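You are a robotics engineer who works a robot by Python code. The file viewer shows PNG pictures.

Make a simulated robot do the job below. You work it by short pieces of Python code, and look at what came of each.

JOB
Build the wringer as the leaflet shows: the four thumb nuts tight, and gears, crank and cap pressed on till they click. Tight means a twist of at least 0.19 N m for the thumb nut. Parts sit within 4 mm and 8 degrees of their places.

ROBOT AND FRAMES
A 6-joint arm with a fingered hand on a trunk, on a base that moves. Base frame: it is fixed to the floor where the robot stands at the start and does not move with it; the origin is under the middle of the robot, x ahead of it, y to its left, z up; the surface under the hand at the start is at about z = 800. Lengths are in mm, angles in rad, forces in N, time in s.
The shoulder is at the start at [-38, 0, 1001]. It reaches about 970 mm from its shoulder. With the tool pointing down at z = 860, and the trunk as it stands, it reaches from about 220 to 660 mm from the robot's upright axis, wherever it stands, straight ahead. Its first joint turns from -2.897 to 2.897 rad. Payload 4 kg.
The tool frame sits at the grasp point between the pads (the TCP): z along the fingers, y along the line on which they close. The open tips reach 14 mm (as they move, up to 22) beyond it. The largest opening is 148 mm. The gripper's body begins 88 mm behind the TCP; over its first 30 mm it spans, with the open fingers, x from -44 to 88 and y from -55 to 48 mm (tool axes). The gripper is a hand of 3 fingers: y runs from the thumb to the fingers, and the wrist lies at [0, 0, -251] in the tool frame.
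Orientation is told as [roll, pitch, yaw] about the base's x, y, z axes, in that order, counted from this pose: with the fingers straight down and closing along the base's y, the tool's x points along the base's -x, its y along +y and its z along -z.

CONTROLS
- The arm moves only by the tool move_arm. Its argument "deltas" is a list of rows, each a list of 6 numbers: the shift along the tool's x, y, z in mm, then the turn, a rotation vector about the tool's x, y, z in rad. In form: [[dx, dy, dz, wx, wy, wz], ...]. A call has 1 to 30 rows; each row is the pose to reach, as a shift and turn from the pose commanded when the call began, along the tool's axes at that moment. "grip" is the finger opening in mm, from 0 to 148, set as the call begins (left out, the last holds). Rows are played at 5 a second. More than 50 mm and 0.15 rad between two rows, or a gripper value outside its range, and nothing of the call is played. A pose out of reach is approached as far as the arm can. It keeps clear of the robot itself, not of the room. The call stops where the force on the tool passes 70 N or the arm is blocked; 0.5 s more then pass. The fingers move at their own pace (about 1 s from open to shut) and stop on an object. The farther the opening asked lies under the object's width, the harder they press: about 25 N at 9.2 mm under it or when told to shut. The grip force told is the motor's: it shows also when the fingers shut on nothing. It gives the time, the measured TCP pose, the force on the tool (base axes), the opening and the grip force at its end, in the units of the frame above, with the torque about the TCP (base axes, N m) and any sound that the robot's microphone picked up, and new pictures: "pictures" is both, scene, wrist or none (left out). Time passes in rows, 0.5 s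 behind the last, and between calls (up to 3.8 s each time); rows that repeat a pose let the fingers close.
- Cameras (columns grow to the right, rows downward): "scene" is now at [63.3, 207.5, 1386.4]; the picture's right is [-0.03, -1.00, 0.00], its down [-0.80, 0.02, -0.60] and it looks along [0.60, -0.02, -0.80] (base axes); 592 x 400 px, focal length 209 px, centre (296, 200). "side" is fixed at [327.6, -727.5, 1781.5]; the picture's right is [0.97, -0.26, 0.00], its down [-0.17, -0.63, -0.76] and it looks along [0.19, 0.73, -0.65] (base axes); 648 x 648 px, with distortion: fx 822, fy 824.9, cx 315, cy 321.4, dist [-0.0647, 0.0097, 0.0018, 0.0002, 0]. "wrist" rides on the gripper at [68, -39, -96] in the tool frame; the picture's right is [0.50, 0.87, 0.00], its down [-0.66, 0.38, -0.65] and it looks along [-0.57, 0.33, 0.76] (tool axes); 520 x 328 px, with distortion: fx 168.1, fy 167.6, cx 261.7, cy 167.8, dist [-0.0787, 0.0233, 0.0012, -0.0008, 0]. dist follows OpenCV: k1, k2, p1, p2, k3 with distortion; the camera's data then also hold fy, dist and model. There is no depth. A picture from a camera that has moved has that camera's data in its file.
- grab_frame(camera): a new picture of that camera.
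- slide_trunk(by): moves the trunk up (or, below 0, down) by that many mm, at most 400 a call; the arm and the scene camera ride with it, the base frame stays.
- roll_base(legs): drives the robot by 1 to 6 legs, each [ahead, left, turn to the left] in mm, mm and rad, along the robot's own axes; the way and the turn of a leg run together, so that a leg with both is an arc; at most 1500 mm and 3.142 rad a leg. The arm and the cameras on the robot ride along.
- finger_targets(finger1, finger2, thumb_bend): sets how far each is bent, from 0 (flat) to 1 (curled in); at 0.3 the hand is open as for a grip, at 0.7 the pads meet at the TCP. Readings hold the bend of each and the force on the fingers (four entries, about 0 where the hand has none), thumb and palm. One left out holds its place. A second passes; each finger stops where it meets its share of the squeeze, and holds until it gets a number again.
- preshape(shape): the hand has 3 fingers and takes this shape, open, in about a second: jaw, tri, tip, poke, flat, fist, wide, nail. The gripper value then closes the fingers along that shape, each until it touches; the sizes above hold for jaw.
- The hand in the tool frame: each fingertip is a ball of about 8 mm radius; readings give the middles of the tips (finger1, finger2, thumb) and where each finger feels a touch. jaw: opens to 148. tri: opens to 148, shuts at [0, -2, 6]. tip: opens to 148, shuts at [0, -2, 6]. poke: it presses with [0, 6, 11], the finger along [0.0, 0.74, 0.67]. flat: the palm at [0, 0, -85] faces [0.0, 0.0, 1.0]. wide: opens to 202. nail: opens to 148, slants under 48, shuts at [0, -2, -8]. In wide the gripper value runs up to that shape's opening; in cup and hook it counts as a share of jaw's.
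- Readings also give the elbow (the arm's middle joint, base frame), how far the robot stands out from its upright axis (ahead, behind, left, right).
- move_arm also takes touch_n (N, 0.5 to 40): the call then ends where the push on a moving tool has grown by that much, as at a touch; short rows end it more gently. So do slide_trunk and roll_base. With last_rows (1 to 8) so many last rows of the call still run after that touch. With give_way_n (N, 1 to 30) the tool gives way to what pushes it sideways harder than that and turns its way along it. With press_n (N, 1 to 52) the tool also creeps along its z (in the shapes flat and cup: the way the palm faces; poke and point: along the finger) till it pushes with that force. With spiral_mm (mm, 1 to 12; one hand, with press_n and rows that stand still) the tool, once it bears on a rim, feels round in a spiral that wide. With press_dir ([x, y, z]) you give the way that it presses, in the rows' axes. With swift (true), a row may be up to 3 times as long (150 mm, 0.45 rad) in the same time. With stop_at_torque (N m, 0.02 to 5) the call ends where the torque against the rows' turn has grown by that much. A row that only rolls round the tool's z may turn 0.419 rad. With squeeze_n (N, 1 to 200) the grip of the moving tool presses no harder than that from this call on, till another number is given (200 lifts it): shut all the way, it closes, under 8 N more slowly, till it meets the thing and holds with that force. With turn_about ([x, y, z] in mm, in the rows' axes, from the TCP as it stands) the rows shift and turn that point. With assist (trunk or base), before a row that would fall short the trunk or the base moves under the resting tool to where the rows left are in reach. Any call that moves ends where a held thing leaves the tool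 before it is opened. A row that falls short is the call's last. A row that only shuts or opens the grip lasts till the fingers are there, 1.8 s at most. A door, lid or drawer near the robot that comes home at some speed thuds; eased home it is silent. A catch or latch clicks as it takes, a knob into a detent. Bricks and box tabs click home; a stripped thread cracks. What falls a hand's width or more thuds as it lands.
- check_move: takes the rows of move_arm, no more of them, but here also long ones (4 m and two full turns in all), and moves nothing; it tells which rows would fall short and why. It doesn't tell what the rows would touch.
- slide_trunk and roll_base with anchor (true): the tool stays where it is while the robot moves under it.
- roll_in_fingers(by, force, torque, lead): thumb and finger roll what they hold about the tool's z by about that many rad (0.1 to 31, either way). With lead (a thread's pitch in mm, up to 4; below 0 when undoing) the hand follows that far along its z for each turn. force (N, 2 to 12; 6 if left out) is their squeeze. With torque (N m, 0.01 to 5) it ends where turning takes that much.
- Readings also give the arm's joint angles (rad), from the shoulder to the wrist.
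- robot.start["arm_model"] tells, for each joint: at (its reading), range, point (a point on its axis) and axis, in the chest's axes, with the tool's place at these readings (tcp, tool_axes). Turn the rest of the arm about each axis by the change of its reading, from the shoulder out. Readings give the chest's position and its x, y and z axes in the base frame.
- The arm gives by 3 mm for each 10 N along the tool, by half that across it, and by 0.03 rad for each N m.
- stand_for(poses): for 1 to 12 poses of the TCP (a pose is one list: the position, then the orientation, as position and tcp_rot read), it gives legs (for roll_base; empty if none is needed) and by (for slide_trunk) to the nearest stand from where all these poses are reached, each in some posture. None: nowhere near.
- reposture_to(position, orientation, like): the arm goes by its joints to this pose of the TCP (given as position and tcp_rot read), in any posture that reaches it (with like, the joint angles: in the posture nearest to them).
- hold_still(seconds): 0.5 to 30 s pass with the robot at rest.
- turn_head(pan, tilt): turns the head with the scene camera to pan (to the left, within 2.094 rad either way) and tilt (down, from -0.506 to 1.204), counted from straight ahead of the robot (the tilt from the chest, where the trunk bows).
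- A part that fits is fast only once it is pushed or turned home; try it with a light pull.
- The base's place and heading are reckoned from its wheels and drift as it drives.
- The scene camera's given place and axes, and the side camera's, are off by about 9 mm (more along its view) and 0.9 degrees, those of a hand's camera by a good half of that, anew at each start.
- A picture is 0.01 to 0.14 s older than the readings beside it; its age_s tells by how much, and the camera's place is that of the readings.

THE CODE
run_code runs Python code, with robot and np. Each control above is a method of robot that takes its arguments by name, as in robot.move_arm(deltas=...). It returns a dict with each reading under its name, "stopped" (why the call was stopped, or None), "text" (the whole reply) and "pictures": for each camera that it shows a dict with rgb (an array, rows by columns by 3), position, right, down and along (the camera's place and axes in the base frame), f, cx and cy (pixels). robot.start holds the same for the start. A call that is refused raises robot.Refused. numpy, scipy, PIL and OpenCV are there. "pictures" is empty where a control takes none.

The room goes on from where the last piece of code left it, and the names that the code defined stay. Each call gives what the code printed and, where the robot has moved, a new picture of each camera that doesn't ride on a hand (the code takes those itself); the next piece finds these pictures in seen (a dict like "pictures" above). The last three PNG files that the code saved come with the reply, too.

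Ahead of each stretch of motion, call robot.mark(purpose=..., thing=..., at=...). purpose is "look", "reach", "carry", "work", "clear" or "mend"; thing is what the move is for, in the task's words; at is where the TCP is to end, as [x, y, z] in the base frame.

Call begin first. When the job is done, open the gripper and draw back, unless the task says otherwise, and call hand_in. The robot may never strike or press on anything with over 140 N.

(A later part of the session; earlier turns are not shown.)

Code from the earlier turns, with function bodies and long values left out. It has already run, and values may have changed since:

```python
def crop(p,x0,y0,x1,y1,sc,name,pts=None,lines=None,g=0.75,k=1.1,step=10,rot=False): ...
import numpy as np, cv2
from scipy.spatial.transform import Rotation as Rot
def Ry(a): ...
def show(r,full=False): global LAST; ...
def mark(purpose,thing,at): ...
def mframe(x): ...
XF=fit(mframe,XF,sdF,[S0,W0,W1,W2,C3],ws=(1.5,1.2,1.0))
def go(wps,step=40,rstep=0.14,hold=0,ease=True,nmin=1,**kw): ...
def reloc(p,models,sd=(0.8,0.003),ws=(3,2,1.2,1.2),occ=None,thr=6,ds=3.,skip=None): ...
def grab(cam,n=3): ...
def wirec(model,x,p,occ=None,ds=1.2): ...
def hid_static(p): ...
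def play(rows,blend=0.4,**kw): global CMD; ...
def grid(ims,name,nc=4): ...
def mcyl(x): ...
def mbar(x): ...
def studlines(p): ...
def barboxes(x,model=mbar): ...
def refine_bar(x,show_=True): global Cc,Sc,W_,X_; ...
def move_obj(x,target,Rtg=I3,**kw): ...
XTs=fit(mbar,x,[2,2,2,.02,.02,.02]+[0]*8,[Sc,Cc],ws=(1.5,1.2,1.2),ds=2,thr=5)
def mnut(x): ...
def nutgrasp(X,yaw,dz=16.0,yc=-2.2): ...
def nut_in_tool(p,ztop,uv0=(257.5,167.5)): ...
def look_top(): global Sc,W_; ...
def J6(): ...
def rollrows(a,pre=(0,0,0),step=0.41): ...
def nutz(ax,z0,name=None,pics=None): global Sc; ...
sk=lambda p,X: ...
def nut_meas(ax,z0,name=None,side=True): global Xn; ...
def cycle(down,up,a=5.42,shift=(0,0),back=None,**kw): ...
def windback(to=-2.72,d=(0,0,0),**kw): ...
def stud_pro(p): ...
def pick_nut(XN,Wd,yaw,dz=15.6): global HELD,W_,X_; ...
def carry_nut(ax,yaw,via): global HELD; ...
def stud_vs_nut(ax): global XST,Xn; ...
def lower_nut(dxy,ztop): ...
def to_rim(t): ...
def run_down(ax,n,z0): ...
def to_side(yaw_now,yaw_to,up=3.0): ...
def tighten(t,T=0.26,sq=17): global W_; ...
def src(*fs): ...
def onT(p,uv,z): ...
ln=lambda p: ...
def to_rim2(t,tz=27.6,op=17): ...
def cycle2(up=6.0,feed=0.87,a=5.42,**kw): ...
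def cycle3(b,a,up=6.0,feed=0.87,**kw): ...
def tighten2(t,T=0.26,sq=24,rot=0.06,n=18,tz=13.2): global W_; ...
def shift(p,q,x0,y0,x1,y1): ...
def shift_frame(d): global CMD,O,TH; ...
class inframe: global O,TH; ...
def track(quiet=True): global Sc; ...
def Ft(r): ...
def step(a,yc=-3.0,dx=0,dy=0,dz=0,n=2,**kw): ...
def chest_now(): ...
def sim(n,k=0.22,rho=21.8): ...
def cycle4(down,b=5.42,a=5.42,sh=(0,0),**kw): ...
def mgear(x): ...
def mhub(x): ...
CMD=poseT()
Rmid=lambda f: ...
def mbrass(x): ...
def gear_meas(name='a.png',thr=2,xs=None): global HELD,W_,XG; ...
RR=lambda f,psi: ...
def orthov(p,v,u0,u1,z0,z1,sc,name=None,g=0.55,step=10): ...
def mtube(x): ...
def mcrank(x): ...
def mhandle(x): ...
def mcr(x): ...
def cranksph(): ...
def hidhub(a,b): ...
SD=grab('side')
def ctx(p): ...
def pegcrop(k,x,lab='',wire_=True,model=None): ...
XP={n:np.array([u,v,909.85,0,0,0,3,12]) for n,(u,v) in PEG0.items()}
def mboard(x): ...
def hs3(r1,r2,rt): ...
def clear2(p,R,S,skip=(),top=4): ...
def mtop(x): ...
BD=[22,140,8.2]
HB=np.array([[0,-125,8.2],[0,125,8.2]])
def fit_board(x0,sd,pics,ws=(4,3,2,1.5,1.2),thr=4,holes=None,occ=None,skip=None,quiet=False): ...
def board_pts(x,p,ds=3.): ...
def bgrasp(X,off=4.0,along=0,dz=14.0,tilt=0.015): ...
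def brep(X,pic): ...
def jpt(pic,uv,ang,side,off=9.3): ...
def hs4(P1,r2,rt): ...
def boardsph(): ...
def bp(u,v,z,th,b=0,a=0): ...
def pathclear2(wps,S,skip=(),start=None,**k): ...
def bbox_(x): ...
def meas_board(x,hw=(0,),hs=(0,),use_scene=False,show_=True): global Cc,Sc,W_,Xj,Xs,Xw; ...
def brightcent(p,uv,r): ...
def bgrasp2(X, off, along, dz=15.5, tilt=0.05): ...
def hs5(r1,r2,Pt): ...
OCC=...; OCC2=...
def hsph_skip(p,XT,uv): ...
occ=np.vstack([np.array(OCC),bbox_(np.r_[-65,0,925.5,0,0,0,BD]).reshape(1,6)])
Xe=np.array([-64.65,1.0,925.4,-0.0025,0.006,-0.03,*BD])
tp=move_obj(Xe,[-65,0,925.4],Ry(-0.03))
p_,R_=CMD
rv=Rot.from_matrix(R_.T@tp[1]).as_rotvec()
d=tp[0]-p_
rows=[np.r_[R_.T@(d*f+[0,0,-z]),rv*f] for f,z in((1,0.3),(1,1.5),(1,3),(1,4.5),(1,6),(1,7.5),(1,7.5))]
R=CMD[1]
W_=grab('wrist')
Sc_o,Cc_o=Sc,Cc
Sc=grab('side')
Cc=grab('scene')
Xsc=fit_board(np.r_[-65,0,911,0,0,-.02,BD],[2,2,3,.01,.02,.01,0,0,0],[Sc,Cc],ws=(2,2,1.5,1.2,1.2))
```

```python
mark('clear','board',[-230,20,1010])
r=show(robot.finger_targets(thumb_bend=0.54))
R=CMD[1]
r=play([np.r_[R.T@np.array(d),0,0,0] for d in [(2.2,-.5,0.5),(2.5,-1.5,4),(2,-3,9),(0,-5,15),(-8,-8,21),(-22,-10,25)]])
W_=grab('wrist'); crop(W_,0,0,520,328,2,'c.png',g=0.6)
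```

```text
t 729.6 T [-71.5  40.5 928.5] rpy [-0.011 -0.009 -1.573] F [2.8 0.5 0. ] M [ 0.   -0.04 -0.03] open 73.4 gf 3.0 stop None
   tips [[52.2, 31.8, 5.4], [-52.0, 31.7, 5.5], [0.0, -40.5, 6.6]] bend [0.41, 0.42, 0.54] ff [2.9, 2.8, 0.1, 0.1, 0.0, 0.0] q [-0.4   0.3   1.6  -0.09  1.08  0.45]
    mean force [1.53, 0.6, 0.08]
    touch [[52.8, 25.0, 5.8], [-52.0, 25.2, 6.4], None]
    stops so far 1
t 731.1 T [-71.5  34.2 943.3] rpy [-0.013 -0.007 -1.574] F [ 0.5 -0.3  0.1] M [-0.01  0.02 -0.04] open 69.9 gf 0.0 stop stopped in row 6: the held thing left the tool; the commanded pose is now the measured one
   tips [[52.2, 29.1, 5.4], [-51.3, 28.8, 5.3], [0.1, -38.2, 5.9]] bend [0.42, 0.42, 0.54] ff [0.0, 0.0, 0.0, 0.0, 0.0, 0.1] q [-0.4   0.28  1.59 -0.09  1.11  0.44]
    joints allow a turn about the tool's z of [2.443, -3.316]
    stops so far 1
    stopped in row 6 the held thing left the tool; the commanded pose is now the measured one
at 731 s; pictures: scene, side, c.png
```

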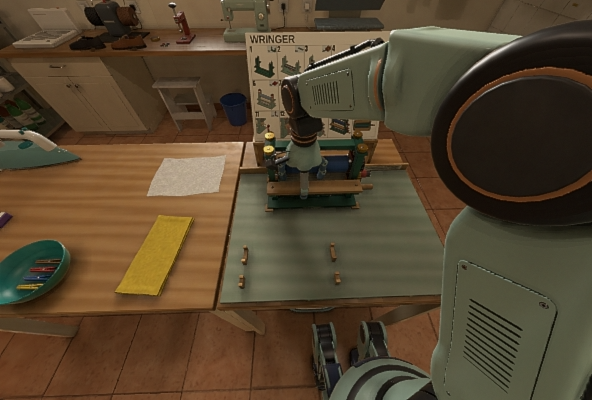

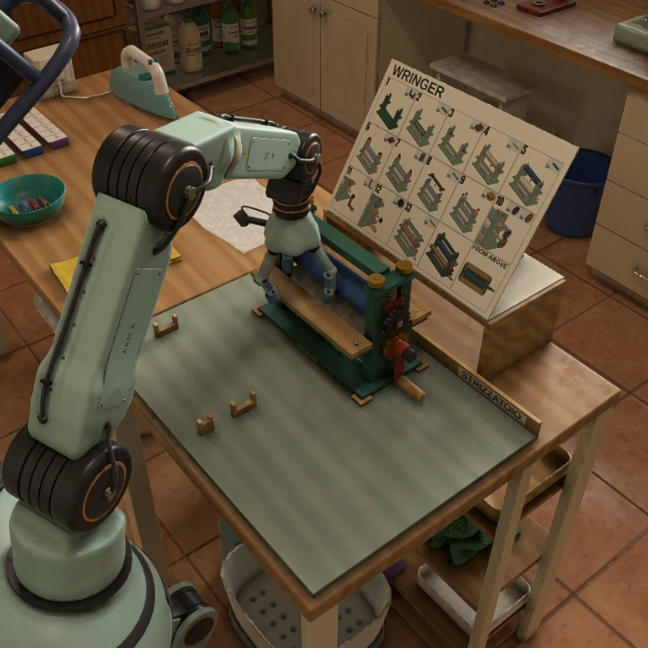

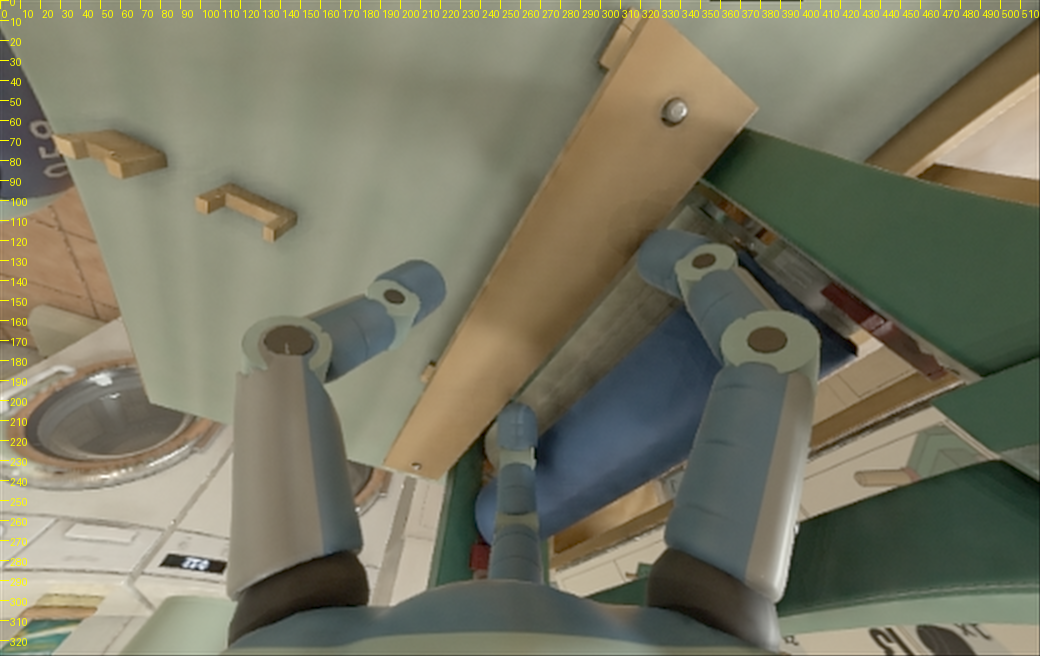

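```python
R=CMD[1]
mark('clear','board',[-245,60,1030])
r=go([([-86,33,950],R),([-120,33,964],R)],step=18,ease=False)
r=go([([-245,60,1030],R)],step=35,grip=148)
W_=grab('wrist'); Sc=grab('side',n=6); Cc=grab('scene',n=6)
crop(W_,0,0,520,328,2,'c.png',g=0.6)
crop(Sc,235,180,450,415,4.6,'a.png',g=0.6)
crop(Cc,250,120,385,220,8,'b.png',g=0.6)
```

```text
t 732.2 T [-120.4   33.   965.2] rpy [-0.011 -0.008 -1.573] F [-0.7 -0.  -1.1] M [ 0.02 -0.01 -0.01] open 69.9 gf 0.1 stop None
   tips [[52.2, 29.1, 5.4], [-51.3, 28.8, 5.3], [0.1, -38.2, 5.9]] bend [0.42, 0.42, 0.54] ff [0.0, 0.1, 0.1, 0.0, 0.0, 0.0] q [-0.44  0.14  1.73 -0.1   1.1   0.48]
    joints allow a turn about the tool's z of [2.443, -3.491]
    stops so far 1
t 733.8 T [-244.7   59.6 1030. ] rpy [-0.011 -0.008 -1.573] F [ 0.1 -0.   0.4] M [ 0.01 -0.    0.  ] open 146.9 gf 0.1 stop None
   tips [[70.9, 40.8, 6.0], [-70.7, 41.4, 6.5], [-0.2, -81.8, 5.9]] bend [0.3, 0.3, 0.3] ff [0.0, 0.0, 0.0, 0.1, 0.0, 0.1] q [-0.69 -0.14  1.93 -0.13  1.21  0.73]
    joints allow a turn about the tool's z of [2.269, -3.665]
    stops so far 1
at 734 s; pictures: scene, side, c.png, a.png, b.png
```

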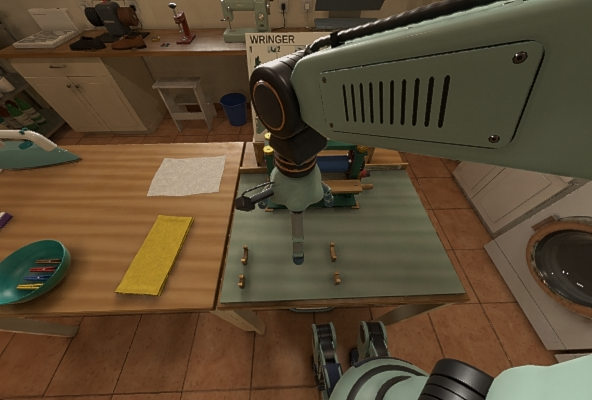

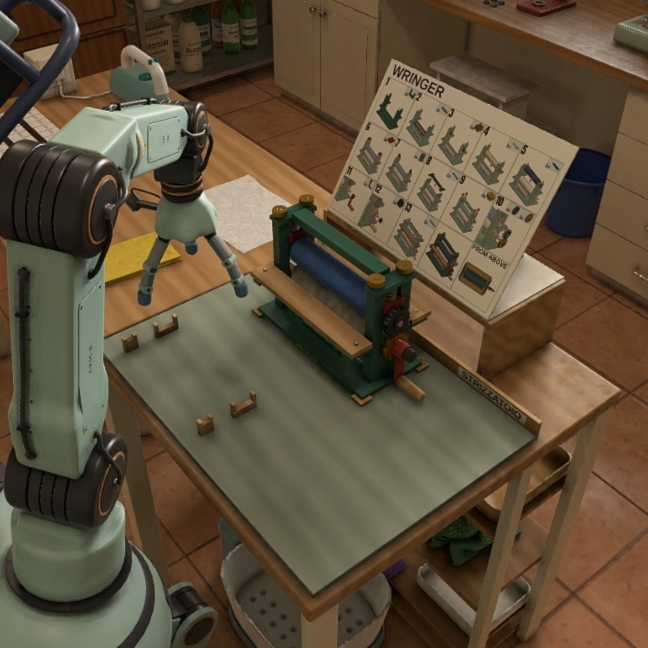

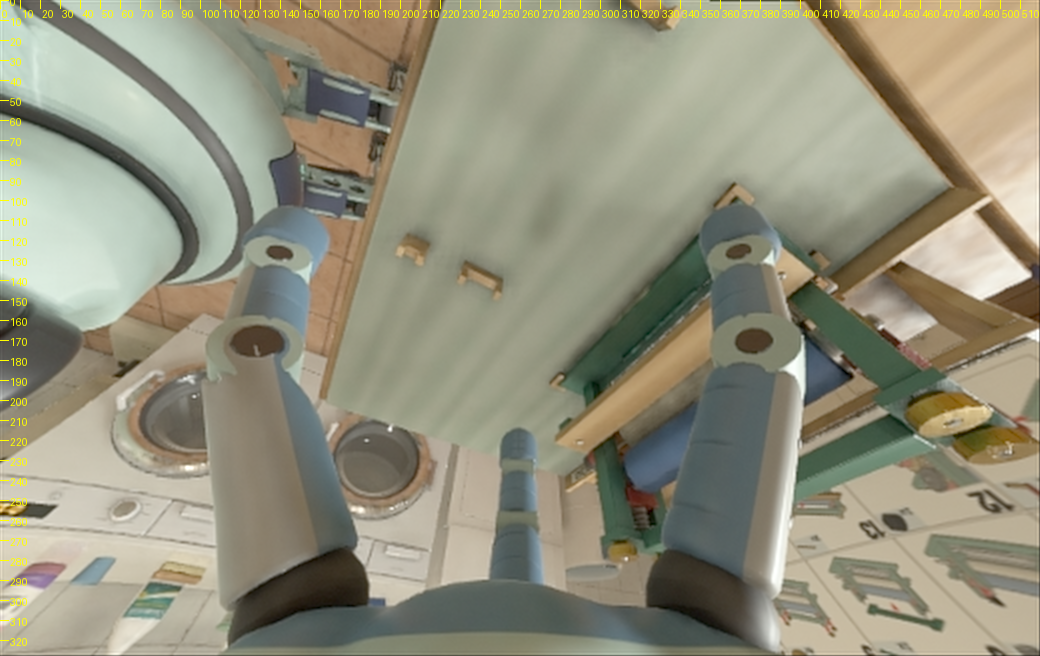

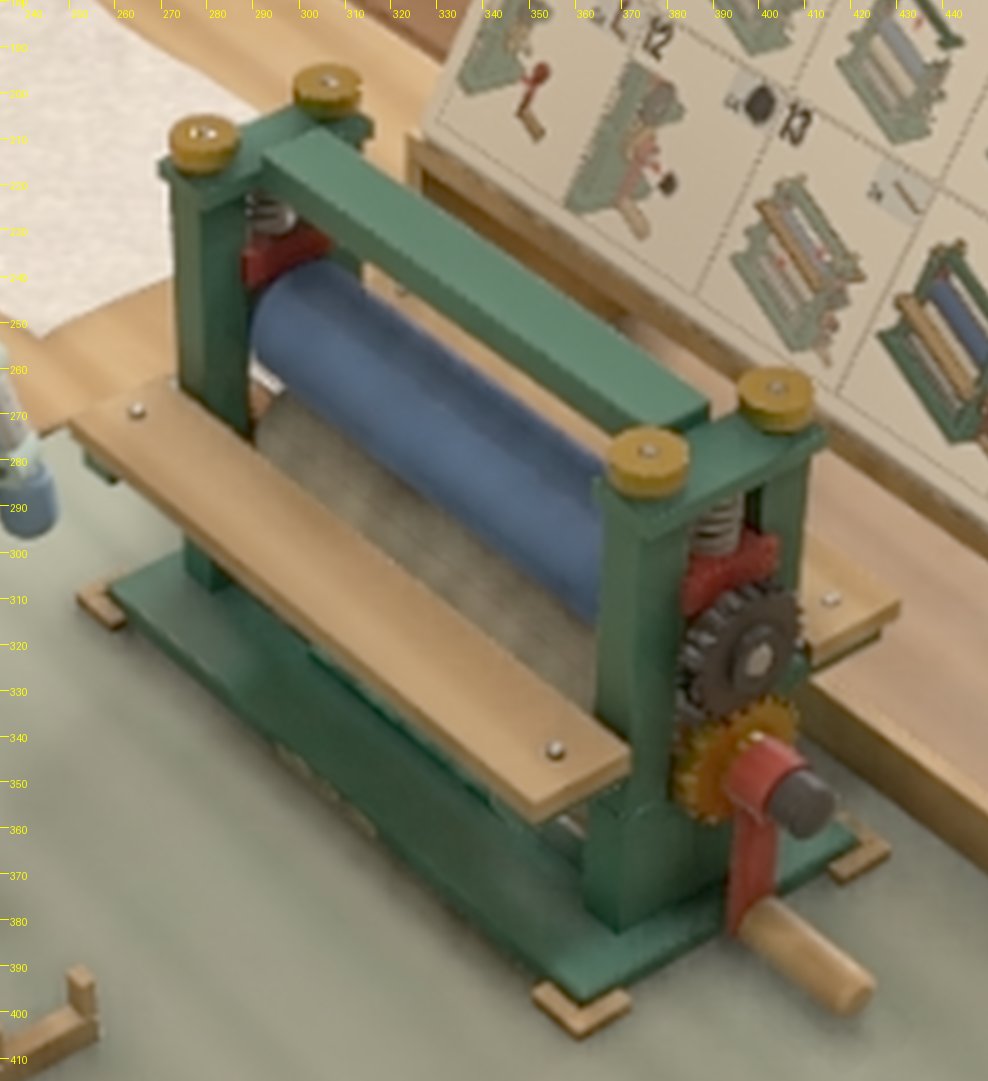

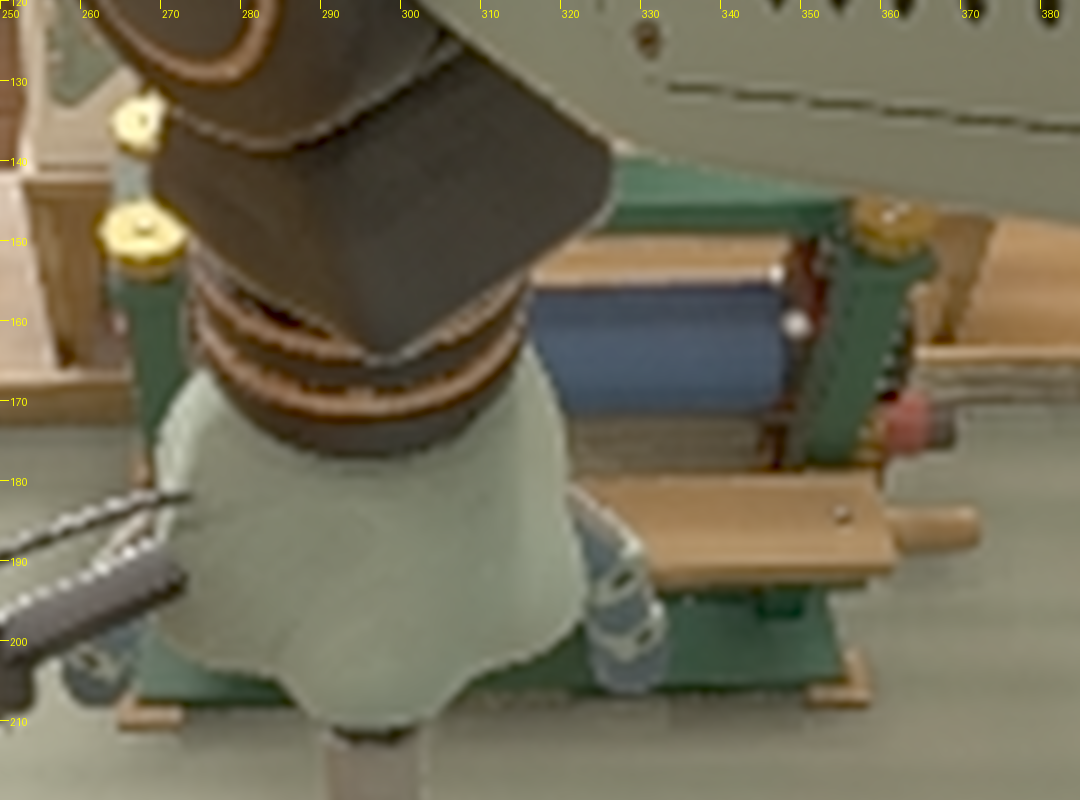

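```python
XFr=np.r_[-65,0,911.5,0,0,0,BD]; XBk2=np.r_[65,0,911.5,0,0,0,BD]
occ=np.vstack([np.array(OCC2),bbox_(XFr).reshape(1,6),bbox_(XBk2).reshape(1,6)])
reloc(Sc,[mframe(XF),mbar(XTs)],sd=(2,0.004),ws=(2,1.5,1.2),skip=hid_static(Sc),occ=occ)
for X in(XFr,XBk2): fit_board(X,[1.5,1.5,2,.01,.02,.01,0,0,0],[Sc],ws=(2,1.5,1.2,1.2),occ=np.array(OCC2))
for nm,b in(('right nuts',(364,255,416,292)),('left nuts',(268,190,316,220)),('gears',(380,305,411,360)),('crank',(390,362,428,402))): print(nm,shift(SD,Sc,*b))
q=dict(Sc); a=crop(SD,340,250,440,410,5,None,g=0.6); b=crop(Sc,340,250,440,410,5,None,g=0.6); grid([a,b],'a.png',2)
```

```text
reloc n 1130 rms 0.33 dTCP [-0.2  -1.08  2.3 ] drot [-0.0018  0.001  -0.0011]
board [-65.455    0.0031 911.7791   0.0002   0.0034  -0.0039  22.     140.       8.2   ] 
  sd [0.8733 1.0802 1.1446 0.0041 0.0043 0.0102] n [350] holes [] []
board [ 65.3124   0.1161 912.5128   0.0017   0.       0.0008  22.     140.       8.2   ] 
  sd [1.3388 1.1766 1.4375 0.0093 0.0072 0.0099] n [81] holes [] []
right nuts (array([ 0.19, -0.19], dtype=float32), 0.969)
left nuts (array([0.35, 0.25], dtype=float32), 0.827)
gears (array([-0.07, -0.11], dtype=float32), 0.798)
crank (array([ 0.41, -0.16], dtype=float32), 0.951)
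at 734 s; pictures: a.png
```

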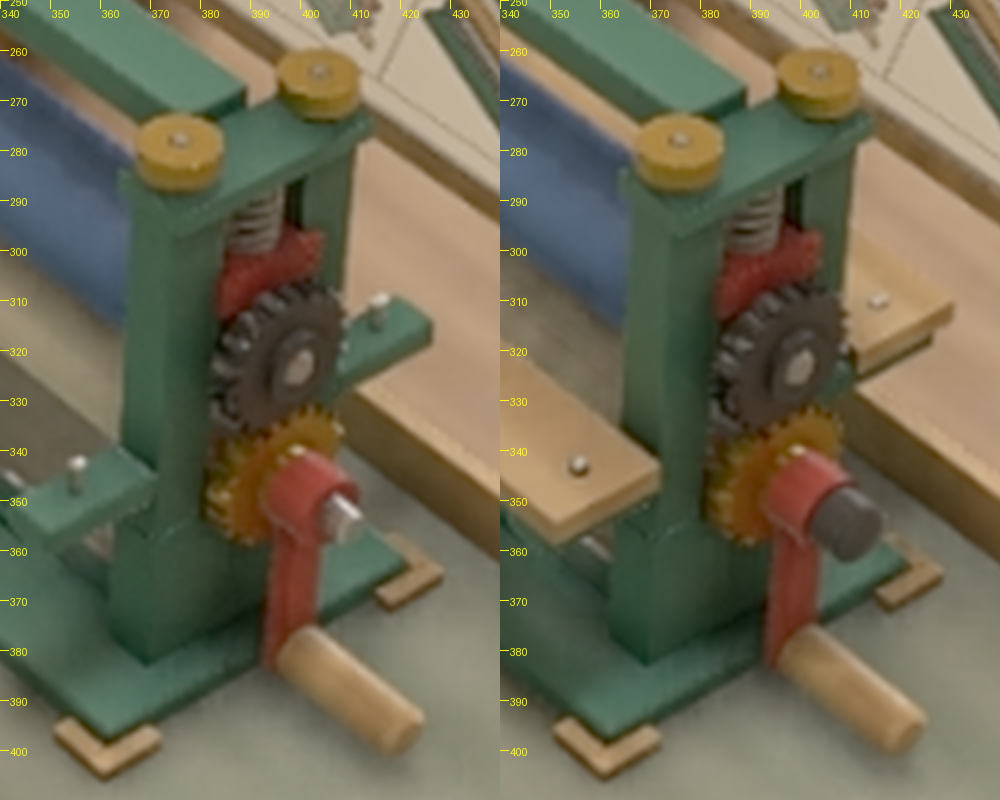

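Request:
hand_in()

```text
Handed in.
```

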